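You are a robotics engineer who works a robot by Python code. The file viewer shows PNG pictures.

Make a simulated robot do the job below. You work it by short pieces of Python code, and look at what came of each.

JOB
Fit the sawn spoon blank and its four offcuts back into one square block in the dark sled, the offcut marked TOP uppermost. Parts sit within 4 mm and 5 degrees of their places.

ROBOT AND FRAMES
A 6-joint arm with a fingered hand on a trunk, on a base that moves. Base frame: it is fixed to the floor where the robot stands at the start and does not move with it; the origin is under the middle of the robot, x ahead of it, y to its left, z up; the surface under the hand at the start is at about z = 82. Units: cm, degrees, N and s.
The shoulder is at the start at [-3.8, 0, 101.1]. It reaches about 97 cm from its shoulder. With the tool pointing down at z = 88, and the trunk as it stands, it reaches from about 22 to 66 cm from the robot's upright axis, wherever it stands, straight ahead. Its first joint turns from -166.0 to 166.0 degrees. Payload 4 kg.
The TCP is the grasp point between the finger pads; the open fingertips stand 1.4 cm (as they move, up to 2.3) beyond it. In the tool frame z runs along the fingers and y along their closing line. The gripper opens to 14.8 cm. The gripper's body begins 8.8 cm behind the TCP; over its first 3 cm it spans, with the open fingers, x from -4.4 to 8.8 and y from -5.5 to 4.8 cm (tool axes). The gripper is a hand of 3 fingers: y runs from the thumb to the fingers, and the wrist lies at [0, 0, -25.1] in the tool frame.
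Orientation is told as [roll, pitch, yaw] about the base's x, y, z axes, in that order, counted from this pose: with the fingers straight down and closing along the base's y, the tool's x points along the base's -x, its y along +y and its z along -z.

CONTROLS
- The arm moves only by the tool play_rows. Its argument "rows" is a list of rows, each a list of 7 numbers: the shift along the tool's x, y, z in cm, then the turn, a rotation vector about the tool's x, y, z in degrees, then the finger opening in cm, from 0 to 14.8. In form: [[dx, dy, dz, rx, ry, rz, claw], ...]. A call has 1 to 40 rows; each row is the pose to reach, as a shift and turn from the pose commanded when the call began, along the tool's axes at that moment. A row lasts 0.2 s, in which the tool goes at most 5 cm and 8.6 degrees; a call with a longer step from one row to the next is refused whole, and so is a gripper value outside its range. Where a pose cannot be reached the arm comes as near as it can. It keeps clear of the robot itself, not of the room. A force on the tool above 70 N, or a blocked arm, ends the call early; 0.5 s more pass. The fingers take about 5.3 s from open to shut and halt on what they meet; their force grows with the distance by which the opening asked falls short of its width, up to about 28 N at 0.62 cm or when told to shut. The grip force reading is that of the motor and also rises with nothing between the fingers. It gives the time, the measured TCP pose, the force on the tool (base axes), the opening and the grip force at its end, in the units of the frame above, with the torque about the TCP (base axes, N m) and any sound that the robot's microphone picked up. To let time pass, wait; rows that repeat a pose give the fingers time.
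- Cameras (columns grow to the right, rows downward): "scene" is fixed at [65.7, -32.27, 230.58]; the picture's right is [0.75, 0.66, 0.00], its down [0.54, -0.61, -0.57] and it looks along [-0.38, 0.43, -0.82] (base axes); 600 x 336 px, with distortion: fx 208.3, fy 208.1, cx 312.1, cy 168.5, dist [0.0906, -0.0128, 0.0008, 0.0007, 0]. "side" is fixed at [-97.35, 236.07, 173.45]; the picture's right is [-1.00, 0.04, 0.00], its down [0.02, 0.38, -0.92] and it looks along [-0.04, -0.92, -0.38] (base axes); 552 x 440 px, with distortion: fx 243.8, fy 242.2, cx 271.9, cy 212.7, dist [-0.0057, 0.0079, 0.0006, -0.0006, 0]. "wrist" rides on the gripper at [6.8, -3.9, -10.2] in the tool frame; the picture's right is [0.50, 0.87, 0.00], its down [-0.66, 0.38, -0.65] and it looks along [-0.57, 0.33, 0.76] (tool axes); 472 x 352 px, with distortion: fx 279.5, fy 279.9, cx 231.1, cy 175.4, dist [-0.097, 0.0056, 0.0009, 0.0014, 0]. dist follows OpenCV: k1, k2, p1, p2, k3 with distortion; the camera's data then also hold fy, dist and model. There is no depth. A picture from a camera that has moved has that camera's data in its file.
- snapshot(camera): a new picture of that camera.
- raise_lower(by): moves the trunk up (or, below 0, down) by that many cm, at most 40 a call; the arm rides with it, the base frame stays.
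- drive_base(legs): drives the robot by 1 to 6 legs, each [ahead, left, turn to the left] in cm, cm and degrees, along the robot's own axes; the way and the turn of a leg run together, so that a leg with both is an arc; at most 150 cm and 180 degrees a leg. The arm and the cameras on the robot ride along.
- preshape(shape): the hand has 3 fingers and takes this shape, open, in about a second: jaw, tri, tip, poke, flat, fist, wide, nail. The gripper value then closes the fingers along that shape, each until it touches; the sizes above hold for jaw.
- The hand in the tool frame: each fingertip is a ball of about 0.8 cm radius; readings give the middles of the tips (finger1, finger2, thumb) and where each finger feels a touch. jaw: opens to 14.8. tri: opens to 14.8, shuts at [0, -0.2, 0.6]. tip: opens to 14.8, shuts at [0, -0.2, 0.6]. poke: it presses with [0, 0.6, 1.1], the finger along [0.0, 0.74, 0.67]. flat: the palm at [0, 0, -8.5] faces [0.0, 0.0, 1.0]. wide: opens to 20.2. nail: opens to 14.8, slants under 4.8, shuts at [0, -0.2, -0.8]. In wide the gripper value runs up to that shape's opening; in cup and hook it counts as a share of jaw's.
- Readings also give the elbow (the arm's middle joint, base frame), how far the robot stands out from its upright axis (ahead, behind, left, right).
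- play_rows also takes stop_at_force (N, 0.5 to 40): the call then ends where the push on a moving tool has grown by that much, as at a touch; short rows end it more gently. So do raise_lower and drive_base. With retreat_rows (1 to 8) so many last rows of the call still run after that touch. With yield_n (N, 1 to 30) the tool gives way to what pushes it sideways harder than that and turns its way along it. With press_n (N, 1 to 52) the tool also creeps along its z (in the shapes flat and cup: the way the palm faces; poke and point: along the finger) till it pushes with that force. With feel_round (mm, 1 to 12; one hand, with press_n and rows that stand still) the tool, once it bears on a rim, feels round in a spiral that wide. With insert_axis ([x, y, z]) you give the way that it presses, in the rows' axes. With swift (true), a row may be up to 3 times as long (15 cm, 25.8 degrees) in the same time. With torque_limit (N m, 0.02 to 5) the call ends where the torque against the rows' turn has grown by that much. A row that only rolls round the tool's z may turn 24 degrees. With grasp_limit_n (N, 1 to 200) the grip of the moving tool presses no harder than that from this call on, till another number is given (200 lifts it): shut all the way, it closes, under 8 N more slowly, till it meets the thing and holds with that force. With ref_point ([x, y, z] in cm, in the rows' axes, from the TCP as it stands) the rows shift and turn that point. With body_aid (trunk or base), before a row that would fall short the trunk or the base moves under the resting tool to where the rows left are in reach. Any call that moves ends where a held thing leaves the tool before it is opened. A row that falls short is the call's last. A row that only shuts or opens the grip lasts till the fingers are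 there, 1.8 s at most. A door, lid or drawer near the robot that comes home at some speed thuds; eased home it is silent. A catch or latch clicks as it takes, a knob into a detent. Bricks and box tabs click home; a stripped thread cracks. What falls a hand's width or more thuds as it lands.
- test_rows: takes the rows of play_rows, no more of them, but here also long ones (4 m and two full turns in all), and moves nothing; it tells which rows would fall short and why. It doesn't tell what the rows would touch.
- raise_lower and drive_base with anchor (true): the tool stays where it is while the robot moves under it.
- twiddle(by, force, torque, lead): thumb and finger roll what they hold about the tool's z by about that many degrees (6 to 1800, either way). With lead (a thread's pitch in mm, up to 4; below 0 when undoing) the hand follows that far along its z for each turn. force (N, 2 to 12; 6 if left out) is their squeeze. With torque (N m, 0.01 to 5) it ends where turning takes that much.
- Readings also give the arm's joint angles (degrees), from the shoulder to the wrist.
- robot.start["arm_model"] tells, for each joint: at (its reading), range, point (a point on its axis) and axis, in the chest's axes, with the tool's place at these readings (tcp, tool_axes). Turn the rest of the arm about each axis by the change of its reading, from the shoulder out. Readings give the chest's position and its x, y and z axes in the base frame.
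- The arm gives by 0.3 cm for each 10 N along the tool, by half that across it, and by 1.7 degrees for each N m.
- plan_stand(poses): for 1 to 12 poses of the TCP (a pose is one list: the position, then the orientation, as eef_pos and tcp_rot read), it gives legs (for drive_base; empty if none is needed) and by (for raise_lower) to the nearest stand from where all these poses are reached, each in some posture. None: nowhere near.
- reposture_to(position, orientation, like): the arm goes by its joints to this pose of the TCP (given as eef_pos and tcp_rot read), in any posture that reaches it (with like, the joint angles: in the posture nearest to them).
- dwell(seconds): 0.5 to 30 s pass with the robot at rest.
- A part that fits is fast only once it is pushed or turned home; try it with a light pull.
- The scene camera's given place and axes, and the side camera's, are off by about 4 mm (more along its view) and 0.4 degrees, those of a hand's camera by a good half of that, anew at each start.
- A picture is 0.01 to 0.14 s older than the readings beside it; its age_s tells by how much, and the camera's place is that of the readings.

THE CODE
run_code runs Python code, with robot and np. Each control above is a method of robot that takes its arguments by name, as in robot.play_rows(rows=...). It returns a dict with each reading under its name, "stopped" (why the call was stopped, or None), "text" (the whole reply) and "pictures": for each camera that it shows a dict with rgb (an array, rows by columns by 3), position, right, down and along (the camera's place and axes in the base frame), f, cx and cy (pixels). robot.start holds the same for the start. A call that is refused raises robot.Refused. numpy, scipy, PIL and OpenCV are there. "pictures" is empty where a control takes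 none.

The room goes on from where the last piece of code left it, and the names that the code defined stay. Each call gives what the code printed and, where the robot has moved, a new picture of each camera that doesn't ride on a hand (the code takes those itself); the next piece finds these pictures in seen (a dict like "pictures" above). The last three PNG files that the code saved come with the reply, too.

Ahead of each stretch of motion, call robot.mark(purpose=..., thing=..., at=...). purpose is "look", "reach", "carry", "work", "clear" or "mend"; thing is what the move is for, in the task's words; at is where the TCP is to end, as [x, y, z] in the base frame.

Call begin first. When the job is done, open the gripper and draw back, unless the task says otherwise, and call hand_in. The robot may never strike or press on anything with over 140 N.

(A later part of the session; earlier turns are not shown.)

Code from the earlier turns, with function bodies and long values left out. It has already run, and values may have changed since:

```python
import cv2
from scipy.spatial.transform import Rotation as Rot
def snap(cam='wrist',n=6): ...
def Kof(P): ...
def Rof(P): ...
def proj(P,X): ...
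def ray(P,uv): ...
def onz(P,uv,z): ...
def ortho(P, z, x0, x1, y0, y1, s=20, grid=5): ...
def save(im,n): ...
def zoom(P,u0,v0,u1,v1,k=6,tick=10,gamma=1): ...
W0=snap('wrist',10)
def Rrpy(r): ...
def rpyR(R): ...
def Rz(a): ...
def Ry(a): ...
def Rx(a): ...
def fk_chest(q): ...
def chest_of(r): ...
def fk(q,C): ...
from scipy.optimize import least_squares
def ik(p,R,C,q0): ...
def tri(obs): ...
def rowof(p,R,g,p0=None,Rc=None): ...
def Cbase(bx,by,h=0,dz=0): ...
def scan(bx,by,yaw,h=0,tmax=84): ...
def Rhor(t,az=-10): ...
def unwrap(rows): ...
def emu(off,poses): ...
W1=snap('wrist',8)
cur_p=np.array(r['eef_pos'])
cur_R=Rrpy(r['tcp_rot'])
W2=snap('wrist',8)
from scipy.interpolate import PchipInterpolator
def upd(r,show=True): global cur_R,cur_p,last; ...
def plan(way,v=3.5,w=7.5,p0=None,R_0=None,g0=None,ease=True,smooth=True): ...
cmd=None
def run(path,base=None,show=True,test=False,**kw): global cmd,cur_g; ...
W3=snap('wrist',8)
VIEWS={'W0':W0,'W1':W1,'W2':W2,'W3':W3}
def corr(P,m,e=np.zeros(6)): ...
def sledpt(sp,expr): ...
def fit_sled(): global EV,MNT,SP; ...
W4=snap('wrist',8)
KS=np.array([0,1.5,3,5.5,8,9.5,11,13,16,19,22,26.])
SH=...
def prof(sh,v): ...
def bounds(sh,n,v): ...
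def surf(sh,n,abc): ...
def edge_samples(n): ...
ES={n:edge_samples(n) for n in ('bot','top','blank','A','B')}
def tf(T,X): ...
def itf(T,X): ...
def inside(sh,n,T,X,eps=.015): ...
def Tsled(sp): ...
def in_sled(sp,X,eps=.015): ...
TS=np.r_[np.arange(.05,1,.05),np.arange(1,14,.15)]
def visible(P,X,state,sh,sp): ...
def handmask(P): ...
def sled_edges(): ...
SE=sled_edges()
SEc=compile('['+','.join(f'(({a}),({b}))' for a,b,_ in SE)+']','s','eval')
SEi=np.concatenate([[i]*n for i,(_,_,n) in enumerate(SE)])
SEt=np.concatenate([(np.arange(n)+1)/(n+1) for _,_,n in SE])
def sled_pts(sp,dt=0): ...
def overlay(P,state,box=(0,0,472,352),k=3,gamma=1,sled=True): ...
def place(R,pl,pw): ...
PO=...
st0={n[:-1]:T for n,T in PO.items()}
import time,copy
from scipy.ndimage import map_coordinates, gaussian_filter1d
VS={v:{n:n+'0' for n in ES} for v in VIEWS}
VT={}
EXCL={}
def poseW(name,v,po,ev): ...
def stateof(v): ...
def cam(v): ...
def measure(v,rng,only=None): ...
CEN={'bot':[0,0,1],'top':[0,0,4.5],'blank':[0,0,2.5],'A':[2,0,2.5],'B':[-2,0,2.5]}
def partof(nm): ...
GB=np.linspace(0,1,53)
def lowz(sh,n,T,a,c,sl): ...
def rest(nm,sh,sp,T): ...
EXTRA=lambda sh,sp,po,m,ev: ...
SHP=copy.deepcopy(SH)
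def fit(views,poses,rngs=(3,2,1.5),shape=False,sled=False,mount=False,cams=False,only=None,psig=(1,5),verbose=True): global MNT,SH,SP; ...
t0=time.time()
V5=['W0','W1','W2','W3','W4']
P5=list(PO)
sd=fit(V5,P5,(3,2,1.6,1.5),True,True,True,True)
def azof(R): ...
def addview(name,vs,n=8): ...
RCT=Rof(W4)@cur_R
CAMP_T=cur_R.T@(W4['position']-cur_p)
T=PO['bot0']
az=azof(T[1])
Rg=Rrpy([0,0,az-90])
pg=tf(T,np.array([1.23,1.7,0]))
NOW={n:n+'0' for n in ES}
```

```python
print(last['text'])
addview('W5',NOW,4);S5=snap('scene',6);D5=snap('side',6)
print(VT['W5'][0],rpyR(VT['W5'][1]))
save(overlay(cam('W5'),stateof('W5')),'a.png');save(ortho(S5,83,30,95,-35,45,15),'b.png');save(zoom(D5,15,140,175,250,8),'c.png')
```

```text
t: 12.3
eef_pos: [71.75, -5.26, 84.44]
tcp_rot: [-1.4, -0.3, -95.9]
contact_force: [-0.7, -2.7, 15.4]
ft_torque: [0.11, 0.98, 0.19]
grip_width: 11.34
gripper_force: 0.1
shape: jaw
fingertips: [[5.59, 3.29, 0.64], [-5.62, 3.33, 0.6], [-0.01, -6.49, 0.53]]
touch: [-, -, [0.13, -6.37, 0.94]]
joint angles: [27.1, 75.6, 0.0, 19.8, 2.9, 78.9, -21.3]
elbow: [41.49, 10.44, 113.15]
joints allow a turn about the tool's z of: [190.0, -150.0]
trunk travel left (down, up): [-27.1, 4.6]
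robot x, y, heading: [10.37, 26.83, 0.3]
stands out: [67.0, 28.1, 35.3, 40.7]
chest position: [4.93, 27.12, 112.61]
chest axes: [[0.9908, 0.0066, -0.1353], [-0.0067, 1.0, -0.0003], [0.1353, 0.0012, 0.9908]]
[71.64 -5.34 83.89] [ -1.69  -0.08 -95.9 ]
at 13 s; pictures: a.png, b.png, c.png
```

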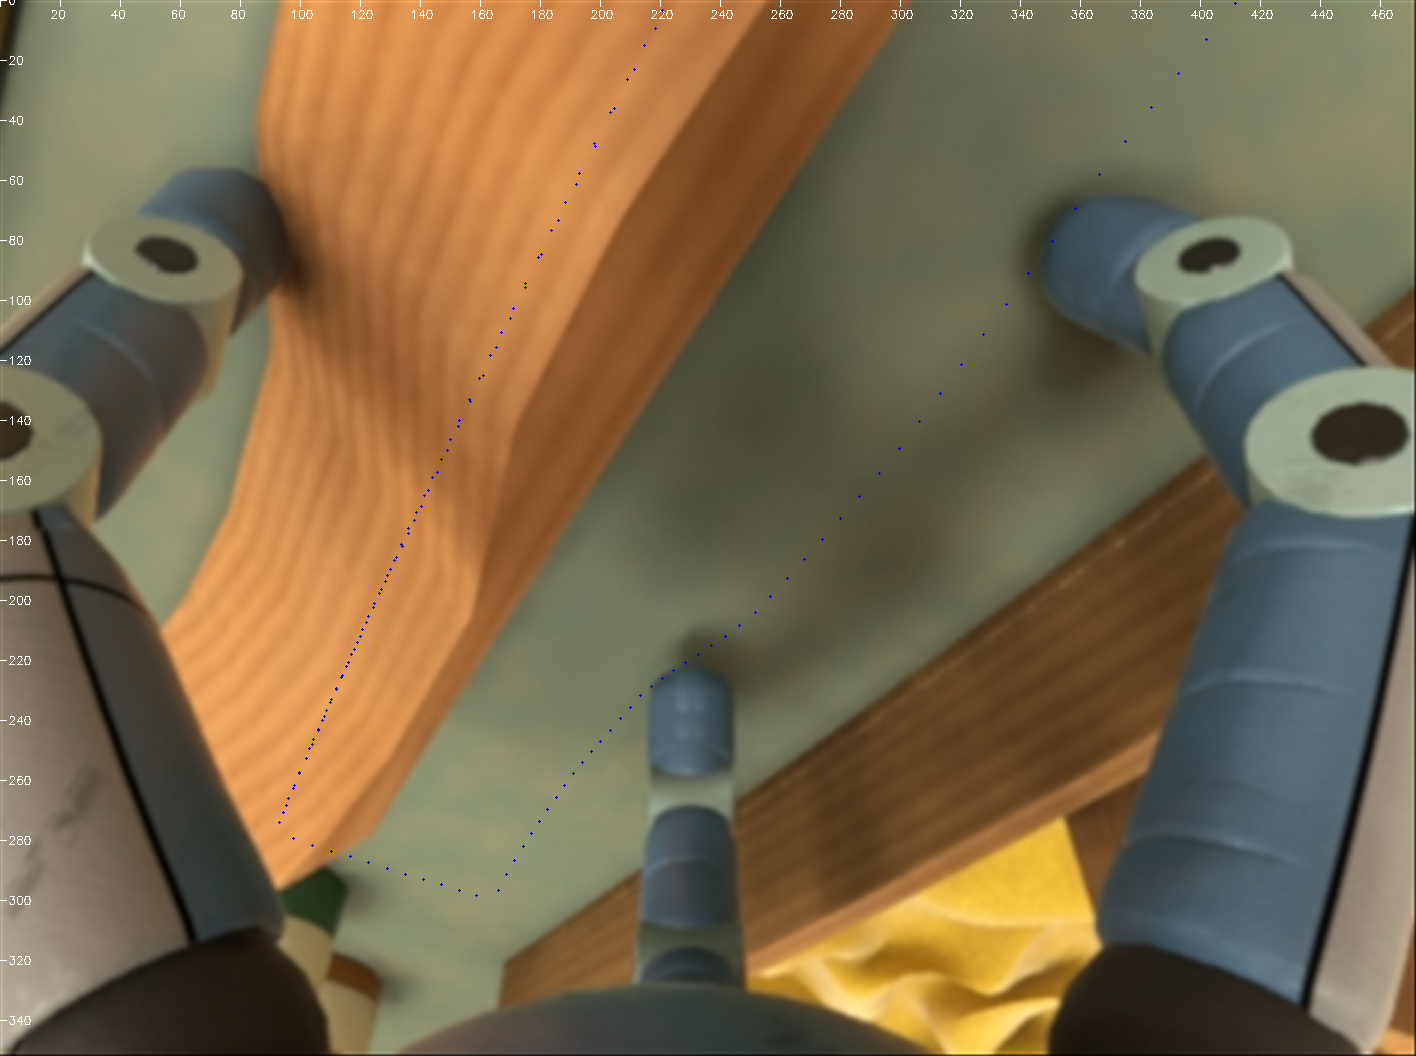

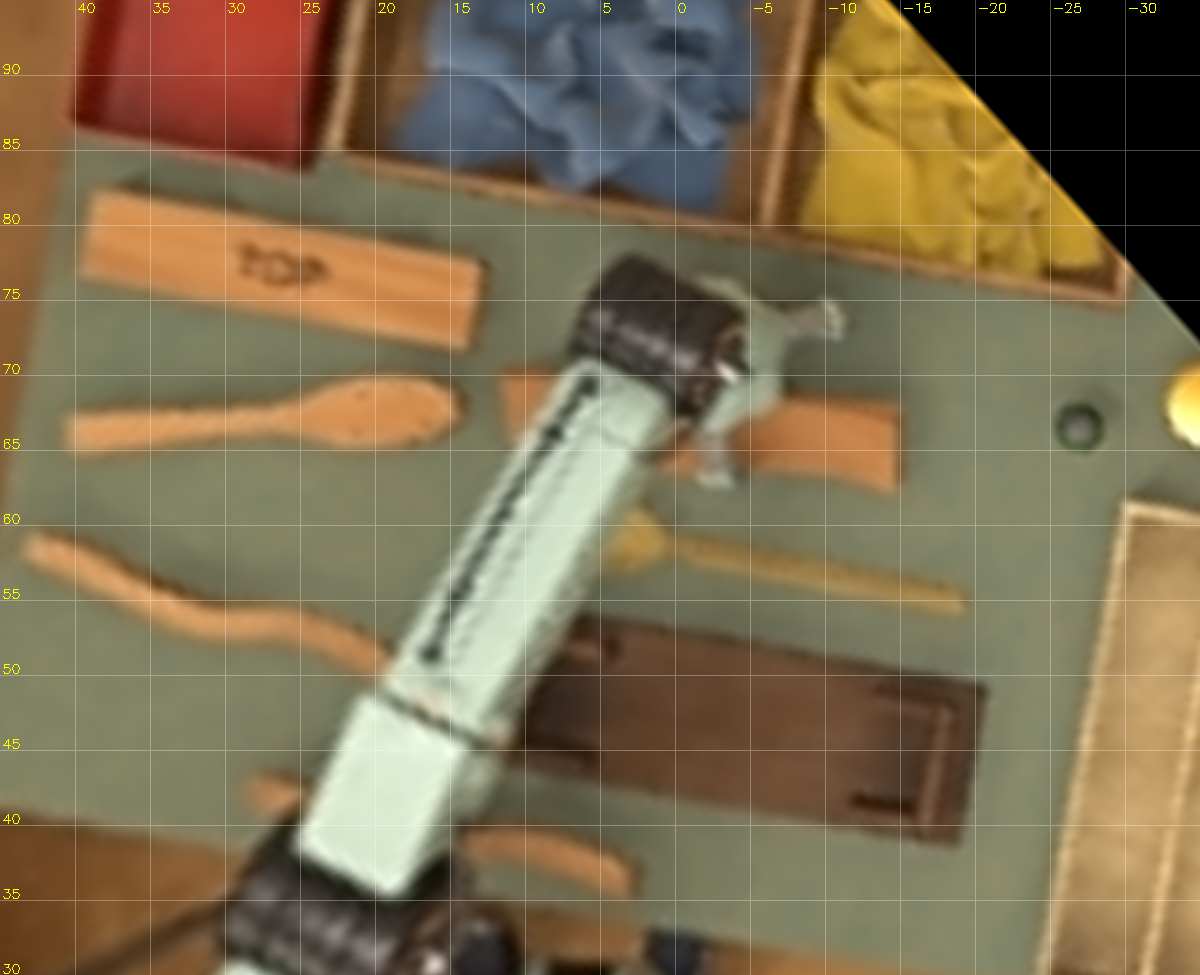

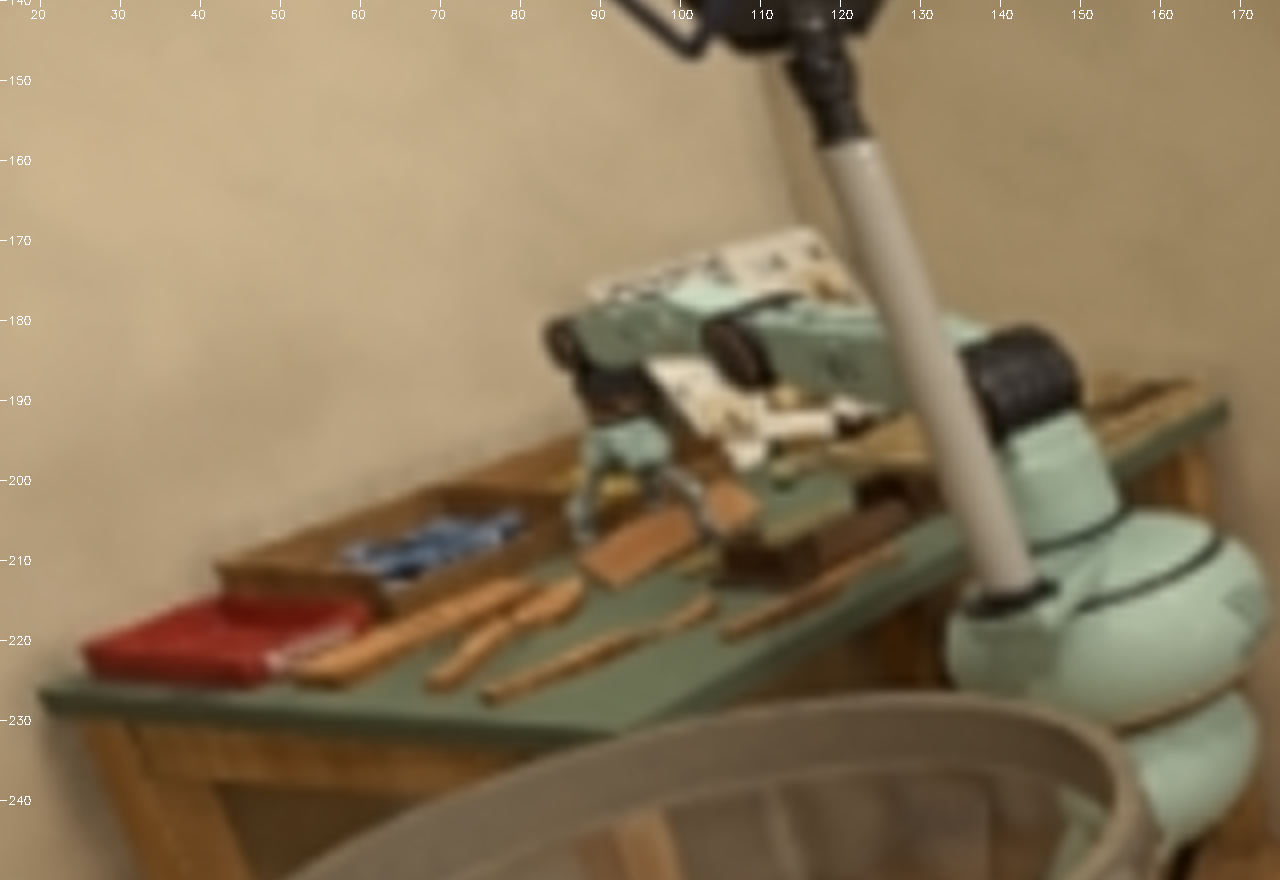

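```python
Rs_=Rrpy(robot.start['tcp_rot']);RCT=Rof(W0)@Rs_; CAMP_T=Rs_.T@(W0['position']-robot.start['eef_pos'])
print(RCT.round(4).tolist(),CAMP_T, (Rof(W1)@Rrpy([0,.1,0])).round(4).tolist())
for v in VIEWS:
    Rt=Rof(VIEWS[v]).T@RCT; VT[v]=(VIEWS[v]['position']-Rt@CAMP_T,Rt); print(v,VT[v][0],rpyR(Rt))
def now():
    global cur_p,cur_R
    P=robot.snapshot(camera='wrist')['pictures']['wrist'];Rt=Rof(P).T@RCT;cur_p,cur_R=P['position']-Rt@CAMP_T,Rt;return cur_p,cur_R
robot.mark(purpose='mend',thing='bottom offcut',at=[68.3,-1.2,88.5])
p0,R_=cmd
pa=plan([(p0+[-.5,.25,3.2],R_,11.25)],v=.45,p0=p0,R_0=R_,ease=False)
pa+=plan([([68.3,-1.2,88.5],R_,11.25)],v=.9,p0=pa[-1][0],R_0=R_)
print(len(pa),run(pa,base=cmd,test=True))
run(pa,base=cmd)
PO['bot0b']=(PO['bot0'][0]+[-4,4.5,0],PO['bot0'][1]);NOW['bot']='bot0b'
time.sleep(.5);addview('W6',NOW);print(VT['W6'][0],rpyR(VT['W6'][1]));S6=snap('scene',6)
save(overlay(cam('W6'),stateof('W6')),'a.png');save(ortho(S6,83,30,95,-35,45,15),'b.png')
```

```text
[[0.5, 0.866, 0.0016], [-0.6535, 0.3785, -0.6555], [-0.5683, 0.3268, 0.7552]] [  6.83  -4.14 -10.14] [[0.5002, 0.8659, 0.0004], [-0.655, 0.3787, -0.6539], [-0.5664, 0.3268, 0.7566]]
W0 [ 33.8    7.26 108.87] [-0.   0.1  0. ]
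W1 [ 33.52   7.35 119.91] [-0.01  0.24  0.01]
W2 [ 44.17  34.5  119.94] [0.02 0.23 0.34]
W3 [ 55.17  17.02 104.02] [  0.16   0.05 -95.09]
W4 [67.89  3.09 95.23] [ -0.25   0.04 -96.06]
W5 [71.69 -5.33 84.09] [ -1.54  -0.03 -95.76]
15 every row is in reach
t: 16.0
eef_pos: [68.26, -1.07, 88.47]
tcp_rot: [0.0, -0.1, -96.1]
contact_force: [0.5, -0.9, 0.2]
ft_torque: [0.0, -0.01, -0.03]
grip_width: 11.28
gripper_force: 0.1
fingertips: [[5.59, 3.29, 0.64], [-5.62, 3.33, 0.6], [0.0, -6.35, 0.6]]
joint angles: [25.7, 53.6, 0.0, 58.6, 3.8, 60.8, -21.0]
joints allow a turn about the tool's z of: [190.0, -150.0]
[68.38 -1.19 88.66] [  0.13   0.14 -95.93]
at 16 s; pictures: scene, side, a.png, b.png
```

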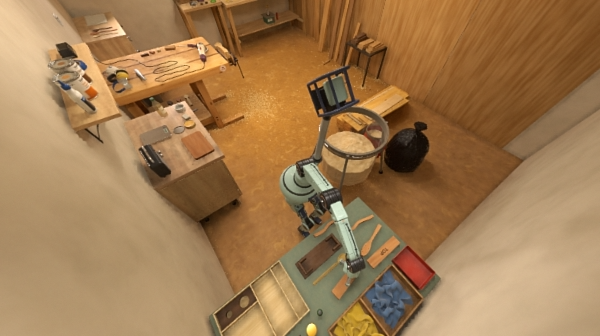

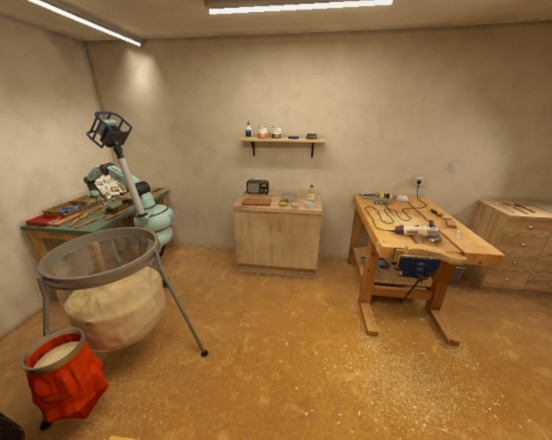

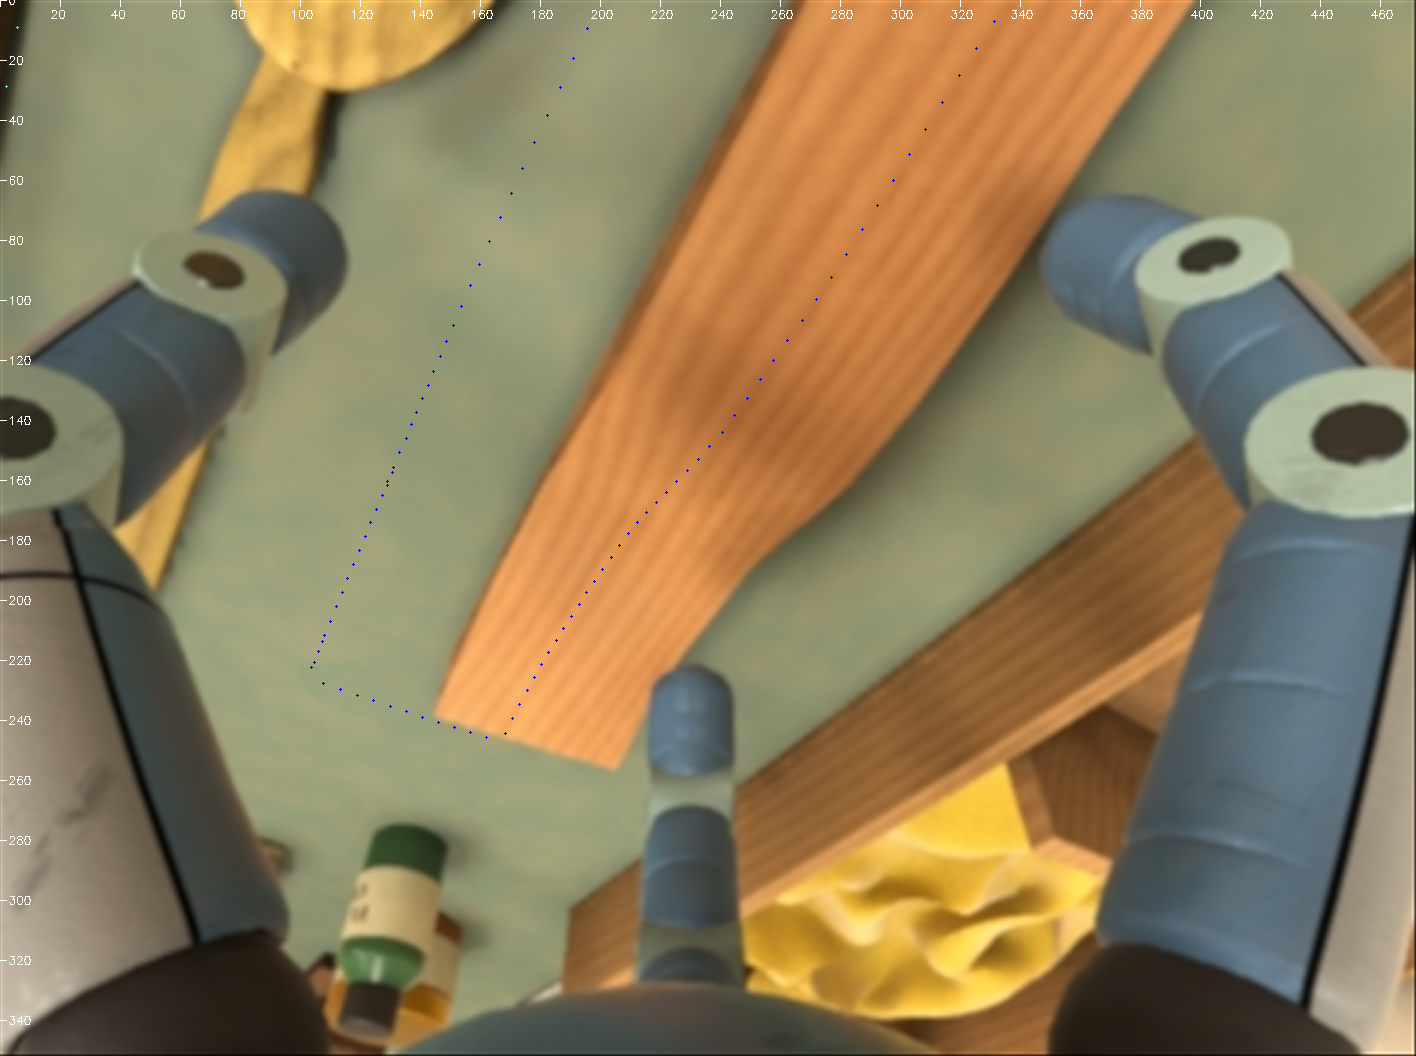

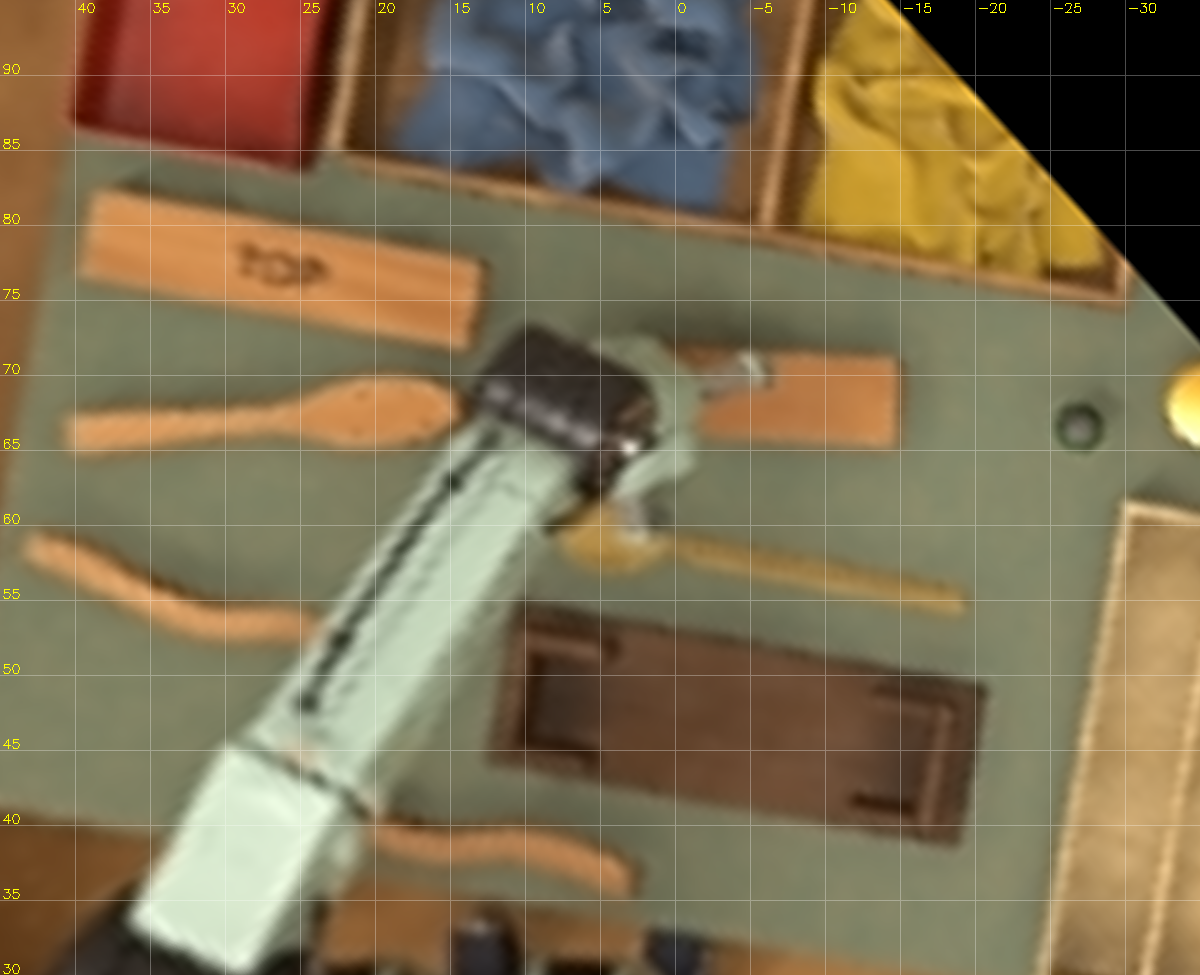

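```python
a30=np.radians(30);el=np.arctan2(.6547,.7559)
RCT=np.array([[.5,np.cos(a30),0],[-np.cos(a30)*np.cos(el),.5*np.cos(el),-np.sin(el)],[-np.cos(a30)*np.sin(el),.5*np.sin(el),np.cos(el)]]);CAMP_T=np.array([6.8,-3.92,-10.2])
RD={'W0':([33.8,7.26,108.87],[0,.1,0]),'W1':([33.78,7.25,119.88],[0,.1,0]),'W2':([44.22,34.35,119.86],[0,0,.5]),'W3':([54.96,17.09,103.99],[.1,-.1,-95.1]),'W4':([67.85,3.07,95.03],[-.4,0,-96.2]),'W6':([68.26,-1.07,88.47],[0,-.1,-96.1])}
def blend(v,rd,w=.6):
    P=VIEWS[v]
    if 'raw' not in P: P['raw']=(P['position'],Rof(P))
    Rt=P['raw'][1].T@RCT;p=P['raw'][0]-Rt@CAMP_T
    print(v,'cam',p,rpyR(Rt),'read',rd)
    if rd is not None:
        p=p+w*(np.array(rd[0])-p);Rt=Rot.from_rotvec(w*Rot.from_matrix(Rrpy(rd[1])@Rt.T).as_rotvec()).as_matrix()@Rt
    VT[v]=(p,Rt);P['position']=p+Rt@CAMP_T;P['right'],P['down'],P['along']=RCT@Rt.T
for v in RD: blend(v,RD[v]);EV[v]=np.zeros(6)
def addview(name,vs,n=8,useread=True):
    time.sleep(.3);VIEWS[name]=snap('wrist',n);VS[name]=dict(vs);EV[name]=np.zeros(6)
    VIEWS[name]['tips']=np.array(last['fingertips']);VIEWS[name]['cmd']=cmd
    blend(name,(last['eef_pos'],last['tcp_rot']) if useread else None)
import inspect
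fit.__code__=fit.__code__  # unchanged
_rest=rest
def rest(nm,sh,sp,T): return _rest('bot0' if nm=='bot0b' else nm,sh,sp,T)
EXCL['W6']=EXCL['W4']
c=onz(cam('W6'),[[145,238],[205.5,256]],84.28);e=onz(cam('W6'),[[397,0]],83.2);print(c,e)
az=np.degrees(np.arctan2(-(e[0,0]-c[1,0]),e[0,1]-c[1,1]));PO['bot0b']=place(Rz(az),[0,-13,2.34],c.mean(0))
fit(['W6'],['bot0b'],(4,2),only=['bot'])
V6=V5+['W6'];sd=fit(V6,P5+['bot0b'],(2,1.6,1.5),True,True,True,True)
def rep():
    print(SH);print({k:round(float(v),2) for k,v in SP.items()});print(MNT)
rep();print(EV)
T=PO['bot0b'];print(T[0],azof(T[1]))
C1=chest_of(last)
az=azof(T[1]);Rg=Rrpy([0,0,az-90]);pg=tf(T,np.array([1.23,1.7,0]));pg[2]=83.6
for dz in (5,2.5,0): print(pg,ik(pg+[0,0,dz],Rg,C1,last['joint angles']))
save(overlay(cam('W6'),stateof('W6')),'a.png')
```

```text
W0 cam [ 33.79   7.03 108.82] [-0.05 -0.    0.  ] read ([33.8, 7.26, 108.87], [0, 0.1, 0])
W1 cam [ 33.51   7.12 119.86] [-0.05  0.14  0.01] read ([33.78, 7.25, 119.88], [0, 0.1, 0])
W2 cam [ 44.16  34.27 119.88] [-0.03  0.13  0.34] read ([44.22, 34.35, 119.86], [0, 0, 0.5])
W3 cam [ 54.94  17.05 103.96] [  0.11  -0.05 -95.09] read ([54.96, 17.09, 103.99], [0.1, -0.1, -95.1])
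W4 cam [67.67  3.12 95.18] [ -0.3   -0.06 -96.06] read ([67.85, 3.07, 95.03], [-0.4, 0, -96.2])
W6 cam [68.15 -1.15 88.61] [  0.09   0.04 -95.93] read ([68.26, -1.07, 88.47], [0, -0.1, -96.1])
[[ 66.34 -15.13  84.28]
 [ 72.09 -15.5   84.28]] [[73.43  7.66 83.2 ]]
W6  bot:95/0.13
W0  bot:82/0.09 top:73/0.13 blank:110/0.13 A:89/0.13 B:104/0.10 sled:119/0.22
W1  bot:104/0.08 top:124/0.11 blank:150/0.14 A:63/0.12 B:80/0.10 sled:120/0.14
W2  bot:12/0.07 top:145/0.08 blank:146/0.15 B:114/0.12
W3  bot:124/0.08 top:67/0.10 blank:76/0.17 A:32/0.18 B:10/0.16 sled:158/0.14
W4  bot:110/0.12 top:14/0.12 sled:9/0.28
W6  bot:94/0.10
{'L': array([26.01]), 'W': array([5.84]), 'H': array([5.28]), 'k': array([0.14]), 'lo': array([2.27, 1.64, 1.24, 0.93, 0.91, 1.21, 1.67, 2.14, 2.06, 1.58, 1.04, 0.84]), 'T': array([1.93, 1.96, 1.98, 1.97, 1.93, 1.92, 1.91, 1.87, 1.86, 1.88, 1.92, 1.92]), 'p': array([0.72, 1.54, 1.98, 2.25, 1.97, 1.46, 0.98, 0.74, 0.78, 0.96, 1.19, 1.12])}
{'cx': 47.88, 'cy': -4.59, 'yaw': -10.62, 'z0': 81.94, 'zb': 83.2, 'zt': 87.39, 'bw': 5.45, 'bl': 15.96, 'iw': 3.05, 'il': 13.16, 't': 1.13, 'vc': 8.51, 'c': 0.18, 'ch': 0.36}
[ 0.02  0.05  0.06  0.11 -0.02  0.11]
{'W0': array([-0.03,  0.01,  0.04, -0.02,  0.01,  0.  ]), 'W1': array([ 0.02, -0.01, -0.02,  0.02, -0.  ,  0.02]), 'W3': array([ 0.02, -0.03, -0.03, -0.05, -0.  , -0.03]), 'W2': array([0.01, 0.  , 0.03, 0.  , 0.07, 0.03]), 'W4': array([-0.02,  0.02, -0.01, -0.02,  0.01, -0.03]), 'W5': array([0., 0., 0., 0., 0., 0.]), 'W6': array([ 0., -0., -0.,  0.,  0., -0.])}
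[70.05 -2.49 81.94] -3.7246554150761635
[71.39 -0.87 83.6 ] (array([ 24.38,  59.6 ,   0.  ,  45.74,   3.5 ,  67.56, -21.4 ]), np.float64(1.770293410819539e-14))
[71.39 -0.87 83.6 ] (array([ 24.26,  61.64,   0.  ,  45.8 ,   3.54,  65.46, -21.41]), np.float64(2.4188215438710788e-14))
[71.39 -0.87 83.6 ] (array([ 24.15,  63.9 ,   0.  ,  45.37,   3.58,  63.62, -21.42]), np.float64(3.462165689811872e-14))
at 16 s; pictures: a.png
```

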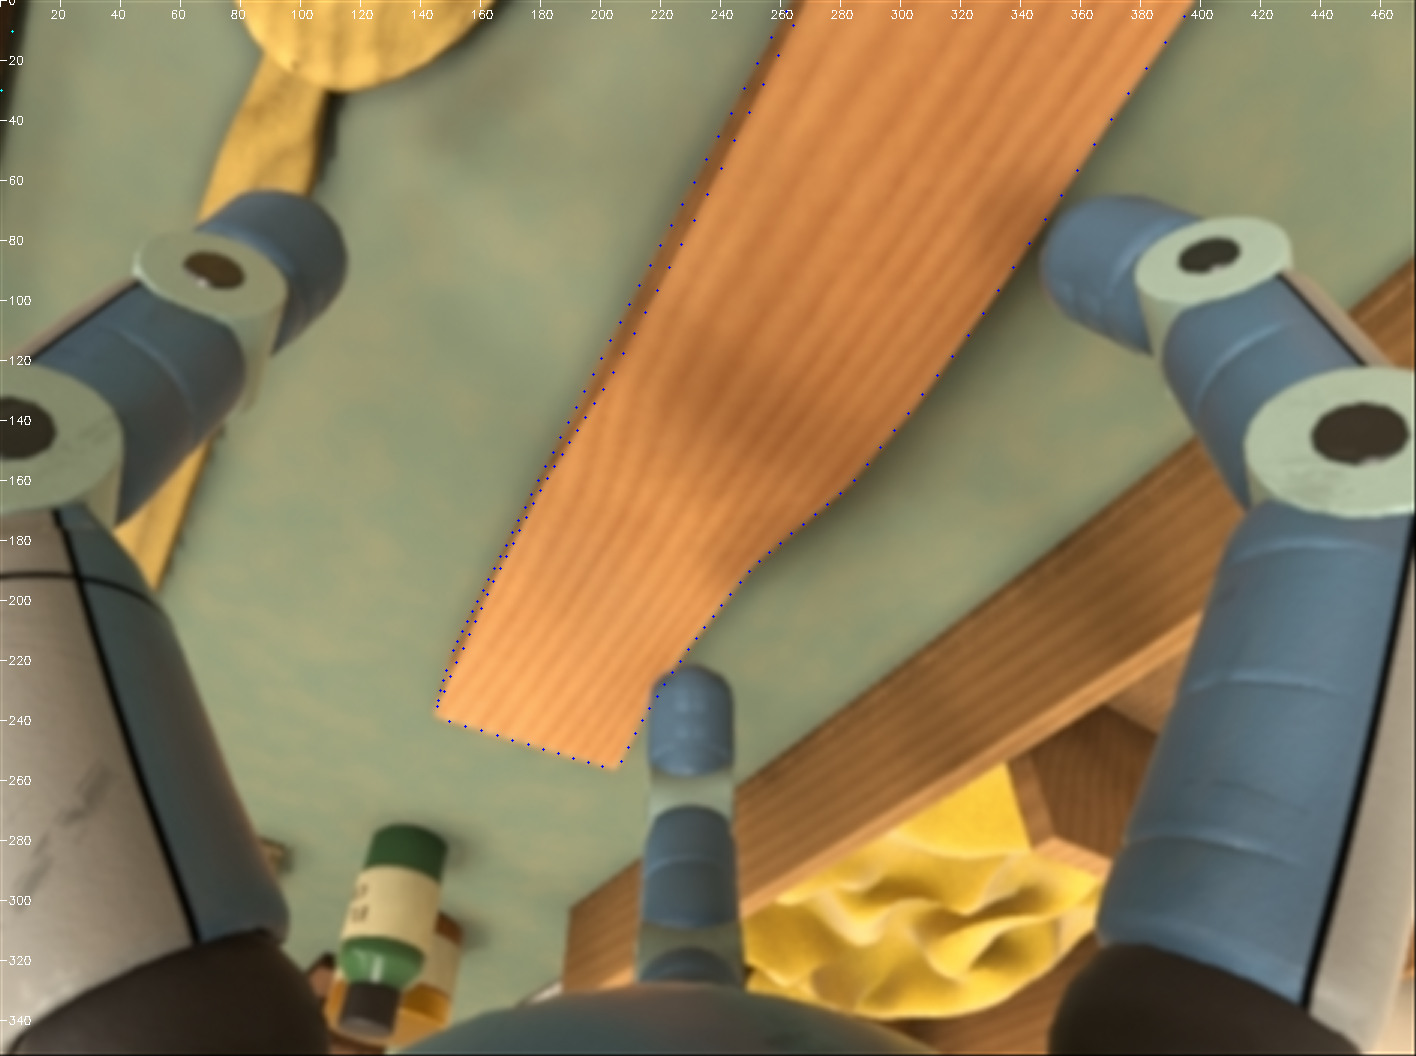

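```python
def jcheck(path):
    q=np.array(last['joint angles'],float);C=chest_of(last);Q=[q]
    for p,R,g in path: q,e=ik(p,R,C,q);Q.append(q)
    Q=np.array(Q);print('joints min',Q.min(0).round(),'max',Q.max(0).round(),'step',np.abs(np.diff(Q,axis=0)).max(0).round(1),'rows',len(path));return Q
robot.mark(purpose='reach',thing='bottom offcut',at=pg.tolist())
pa=plan([(pg+[0,0,3.4],Rg,11.25),(pg,Rg,11.25)],v=.5,p0=cmd[0],R_0=cmd[1]);jcheck(pa)
run(pa,base=cmd,stop_at_force=4)
addview('W7',NOW);EXCL['W7']=EXCL['W4']
save(overlay(cam('W7'),stateof('W7')),'a.png')
```

```text
joints min [ 24.  54.   0.  45.   4.  61. -21.] max [ 26.  64.   0.  59.   4.  66. -21.] step [0.3 1.1 0.  2.1 0.1 1.  0.2] rows 17
t: 20.0
eef_pos: [71.33, -0.76, 83.55]
tcp_rot: [-0.2, 0.0, -93.9]
contact_force: [0.0, 0.3, -0.6]
ft_torque: [-0.01, 0.03, 0.02]
grip_width: 11.28
gripper_force: 0.1
fingertips: [[5.59, 3.29, 0.64], [-5.62, 3.33, 0.6], [0.0, -6.35, 0.6]]
joint angles: [24.1, 64.1, 0.0, 44.8, 3.5, 64.1, -21.1]
joints allow a turn about the tool's z of: [190.0, -150.0]
W7 cam [71.28 -0.87 83.67] [ -0.18   0.12 -93.93] read ([71.33, -0.76, 83.55], [-0.2, 0.0, -93.9])
at 20 s; pictures: scene, side, a.png
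```

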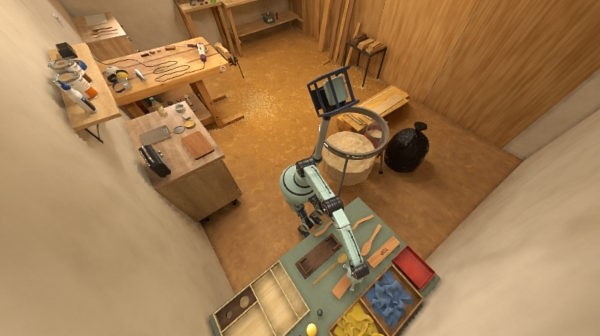

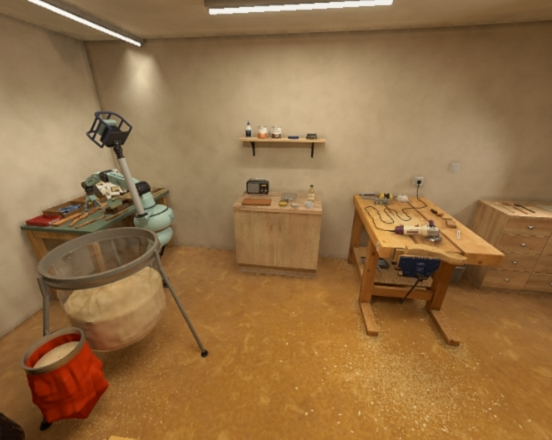

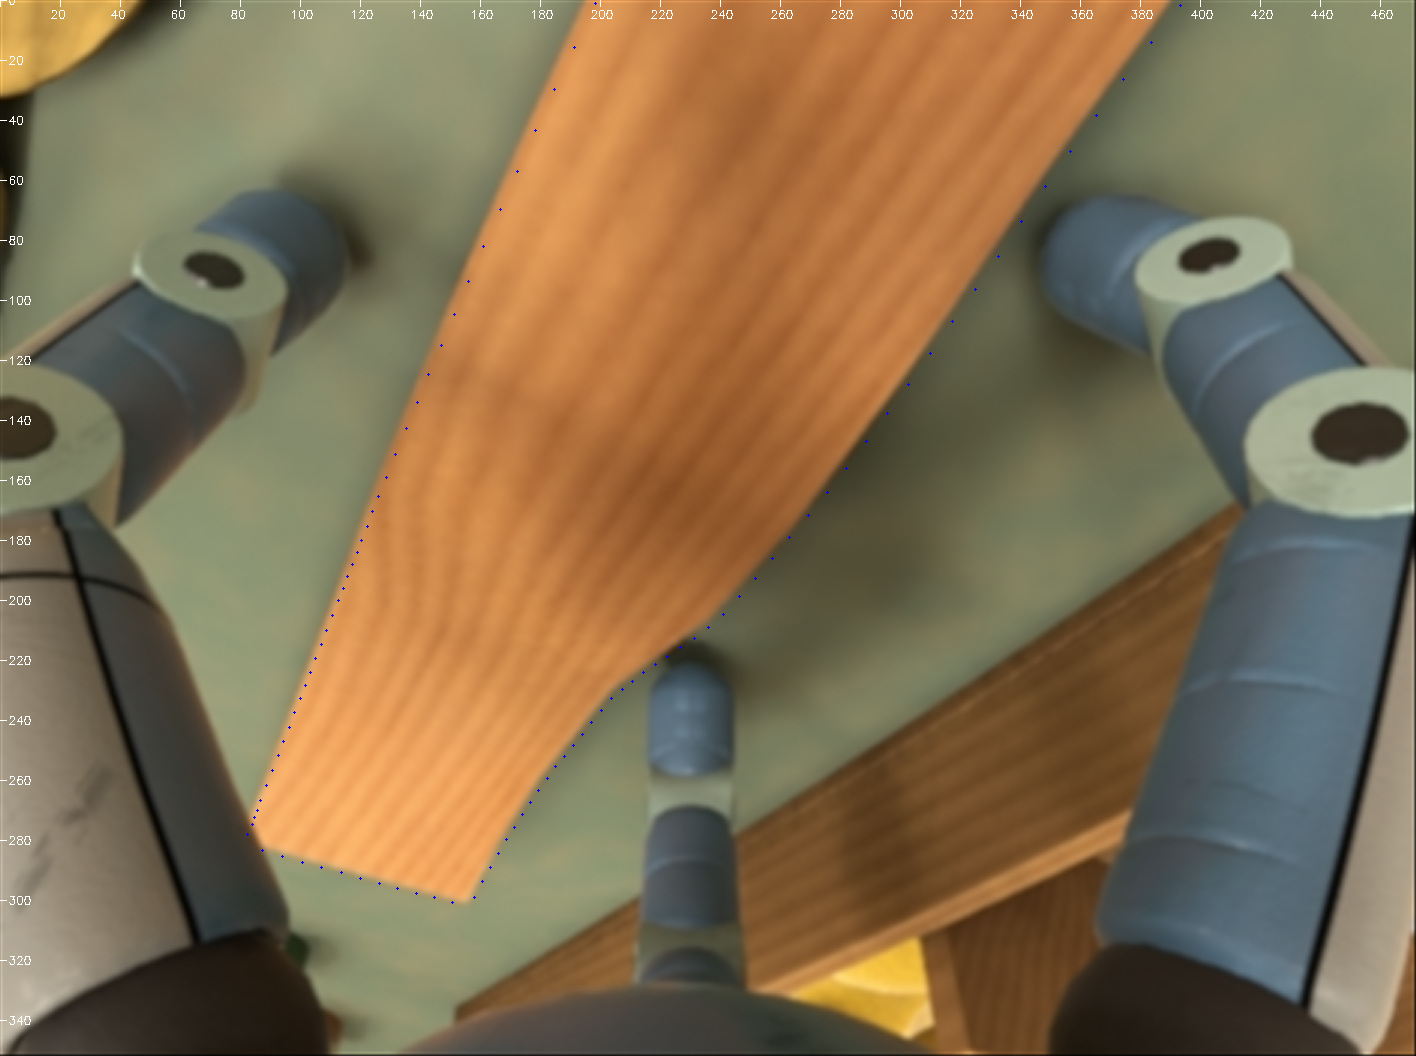

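```python
def grip(g,n=1,**kw): return run([(cmd[0],cmd[1],g)]*n,base=cmd,**kw)
r=grip(0,2,grasp_limit_n=12)
addview('W8',NOW)
save(overlay(cam('W8'),stateof('W8')),'a.png')
```

```text
t: 25.5
eef_pos: [71.34, -0.75, 83.51]
tcp_rot: [-0.2, 0.0, -93.9]
contact_force: [0.4, 0.3, -0.5]
mean force: [0.3, -0.16, 0.01]
ft_torque: [-0.01, -0.02, -0.03]
grip_width: 5.25
gripper_force: 11.9
fingertips: [[0.92, 0.69, 0.35], [-0.22, 0.83, 0.48], [0.05, -6.1, 0.52]]
touch: [[0.73, 0.28, 0.43], [-0.29, 0.31, 0.56], [-0.08, -5.58, 0.3]]
joint angles: [24.1, 64.1, 0.0, 44.9, 3.5, 64.0, -21.1]
joints allow a turn about the tool's z of: [190.0, -150.0]
W8 cam [71.3  -0.87 83.63] [ -0.17   0.12 -93.94] read ([71.34, -0.75, 83.51], [-0.2, 0.0, -93.9])
at 26 s; pictures: scene, side, a.png
```

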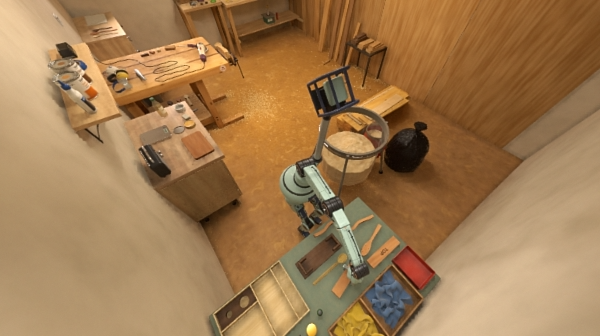

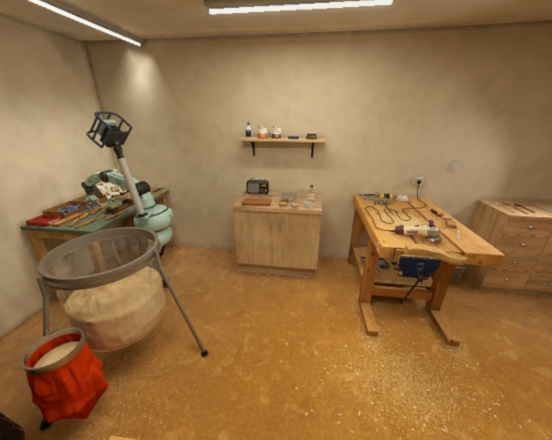

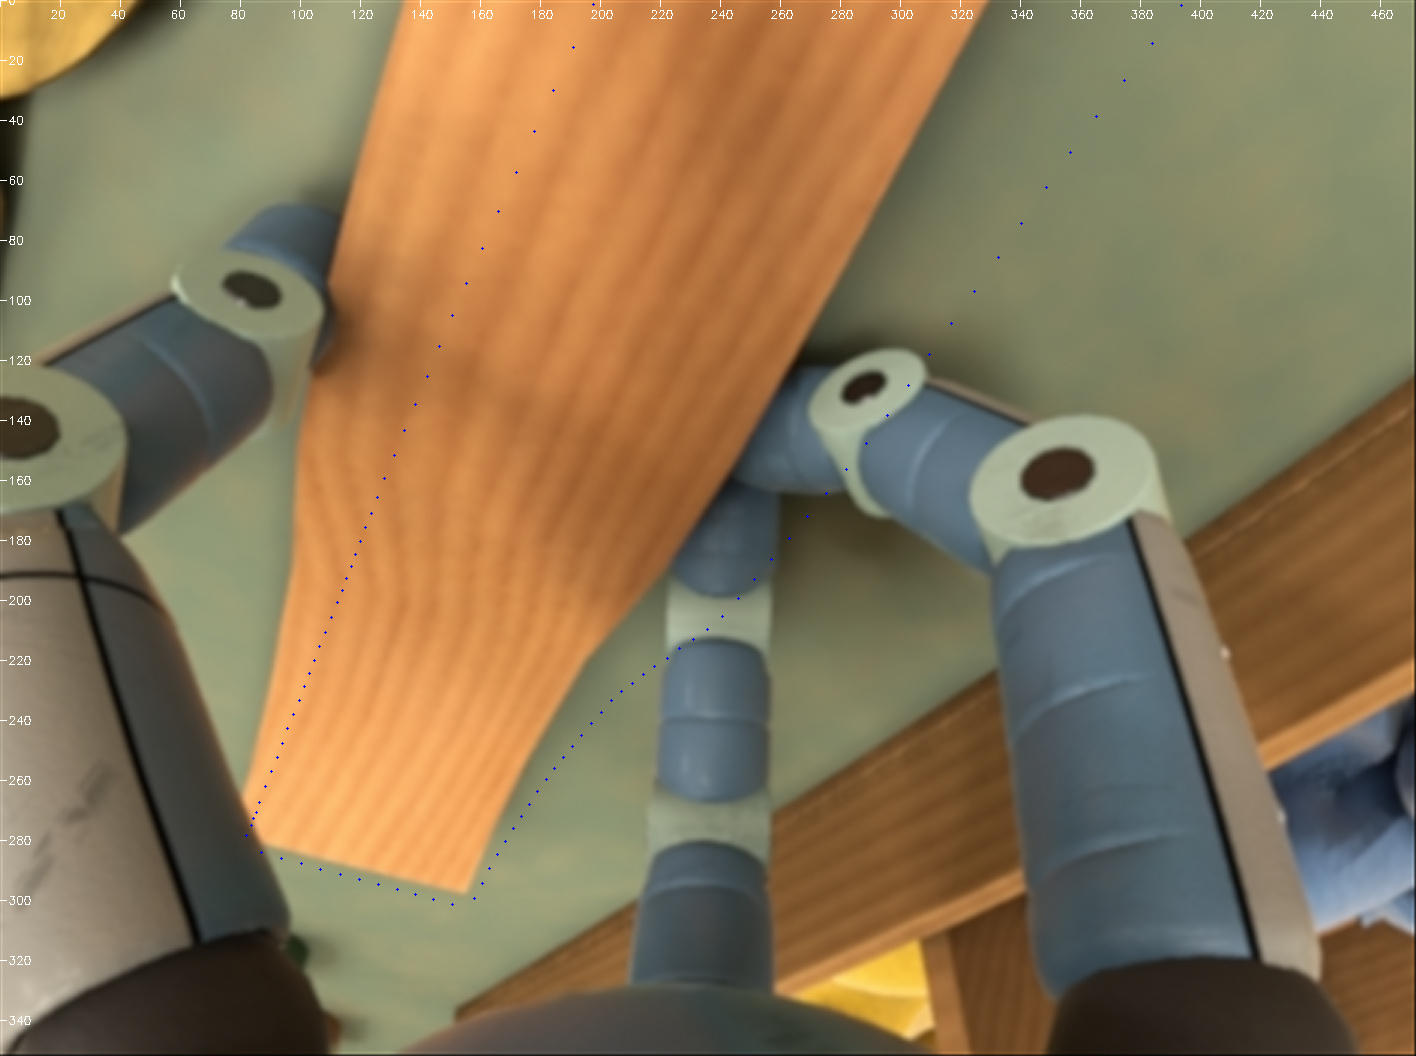

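```python
def toTool(T,v): p,R=VT[v];return (R.T@(T[0]-p),R.T@T[1])
def fingermask(v):
    # exclude the fingers' joints (pale green/grey) by a polygon round each finger
    P=cam(v);p,R=VT[v];polys=[]
    for t,a in zip(VIEWS[v]['tips'],(30,150,-90)):
        d=np.array([np.cos(np.radians(a)),np.sin(np.radians(a)),0]);rho=t[:2]@d[:2]
        ch=[(t,.85),(t+d*(.9-.05*rho)+[0,0,-1.9],1.1),(d*(3.6+.5*rho)+[0,0,-4.4],1.3),(d*3.2+[0,0,-8.6],1.3)]
        for (a1,r1),(a2,r2) in zip(ch[:-1],ch[1:]):
            sp=Rot.random(60,random_state=0).apply([1,0,0]);uv=proj(P,np.r_[a1+r1*sp,a2+r2*sp]@R.T+p);uv=uv[np.abs(uv).max(1)<3000]
            if len(uv)>3: polys.append(cv2.convexHull(uv.astype(np.int32)).reshape(-1,2))
    EXCL[v]=polys
def ov(v,box=(0,0,472,352),k=3,gamma=1,m=False):
    im=overlay(cam(v),stateof(v),box,k,gamma)
    if m:
        for poly in EXCL.get(v,[]): cv2.polylines(im,[((np.array(poly)-box[:2])*k).astype(np.int32)],True,(255,0,255),1)
    return im
def show(T,n): print(n,'centre',tf(T,np.array(CEN[partof(n)])),'origin',T[0],'euler',Rot.from_matrix(T[1]).as_euler('xyz',degrees=True))
fingermask('W8')
c=onz(cam('W8'),[[79.5,279],[155.5,297.5]],84.2)
PO['bot@']=toTool(place(Rz(1.5),[0,-13,2.27],c.mean(0)),'W8');NOW['bot']='bot@';VS['W8']=dict(NOW)
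fit(['W8'],['bot@'],(10,5,2,1.5),only=['bot']);show(stateof('W8')['bot'],'bot');show(PO['bot@'],'bot@');save(ov('W8',m=True),'a.png')
PO['bot@a']=PO['bot@'];VS['W8']['bot']='bot@a'
robot.mark(purpose='carry',thing='bottom offcut',at=[50.8,-3.5,84.7])
run(plan([(cmd[0]+[-.5,0,4],cmd[1],0)],v=.8,p0=cmd[0],R_0=cmd[1]),base=cmd)
addview('W9',NOW);fingermask('W9')
fit(['W9'],['bot@'],(6,3,2,1.5),only=['bot']);show(stateof('W9')['bot'],'bot');show(PO['bot@'],'bot@');save(ov('W9'),'b.png')
```

```text
W8  bot:54/0.09
bot centre [68.72 -1.96 82.93] origin [68.72 -1.96 81.93] euler [ 0.21 -0.44  0.92]
bot@ centre [-1.34 -2.52  0.64] origin [-1.34 -2.51  1.64] euler [-179.85    0.62   85.16]
t: 27.0
eef_pos: [71.11, -0.88, 87.71]
tcp_rot: [-0.1, 0.0, -93.9]
contact_force: [-0.1, 0.2, -2.2]
ft_torque: [0.02, -0.03, -0.01]
grip_width: 5.29
gripper_force: 12.1
fingertips: [[0.9, 0.73, 0.22], [-0.41, 0.65, 0.44], [0.05, -6.1, 0.52]]
touch: [[0.78, 0.17, 0.43], [-0.24, 0.3, 0.56], [0.1, -5.63, 0.14]]
joint angles: [24.5, 59.6, 0.0, 47.5, 3.5, 66.0, -21.4]
joints allow a turn about the tool's z of: [190.0, -150.0]
W9 cam [70.93 -0.84 87.7 ] [ -0.2    0.08 -93.93] read ([71.11, -0.88, 87.71], [-0.1, 0.0, -93.9])
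W9  bot:54/0.09
bot centre [68.36 -1.98 87.02] origin [68.37 -1.95 86.02] euler [ 1.74 -0.84  0.57]
bot@ centre [-1.3  -2.6   0.69] origin [-1.27 -2.58  1.69] euler [-178.31    0.97   85.52]
at 27 s; pictures: scene, side, a.png, b.png
```

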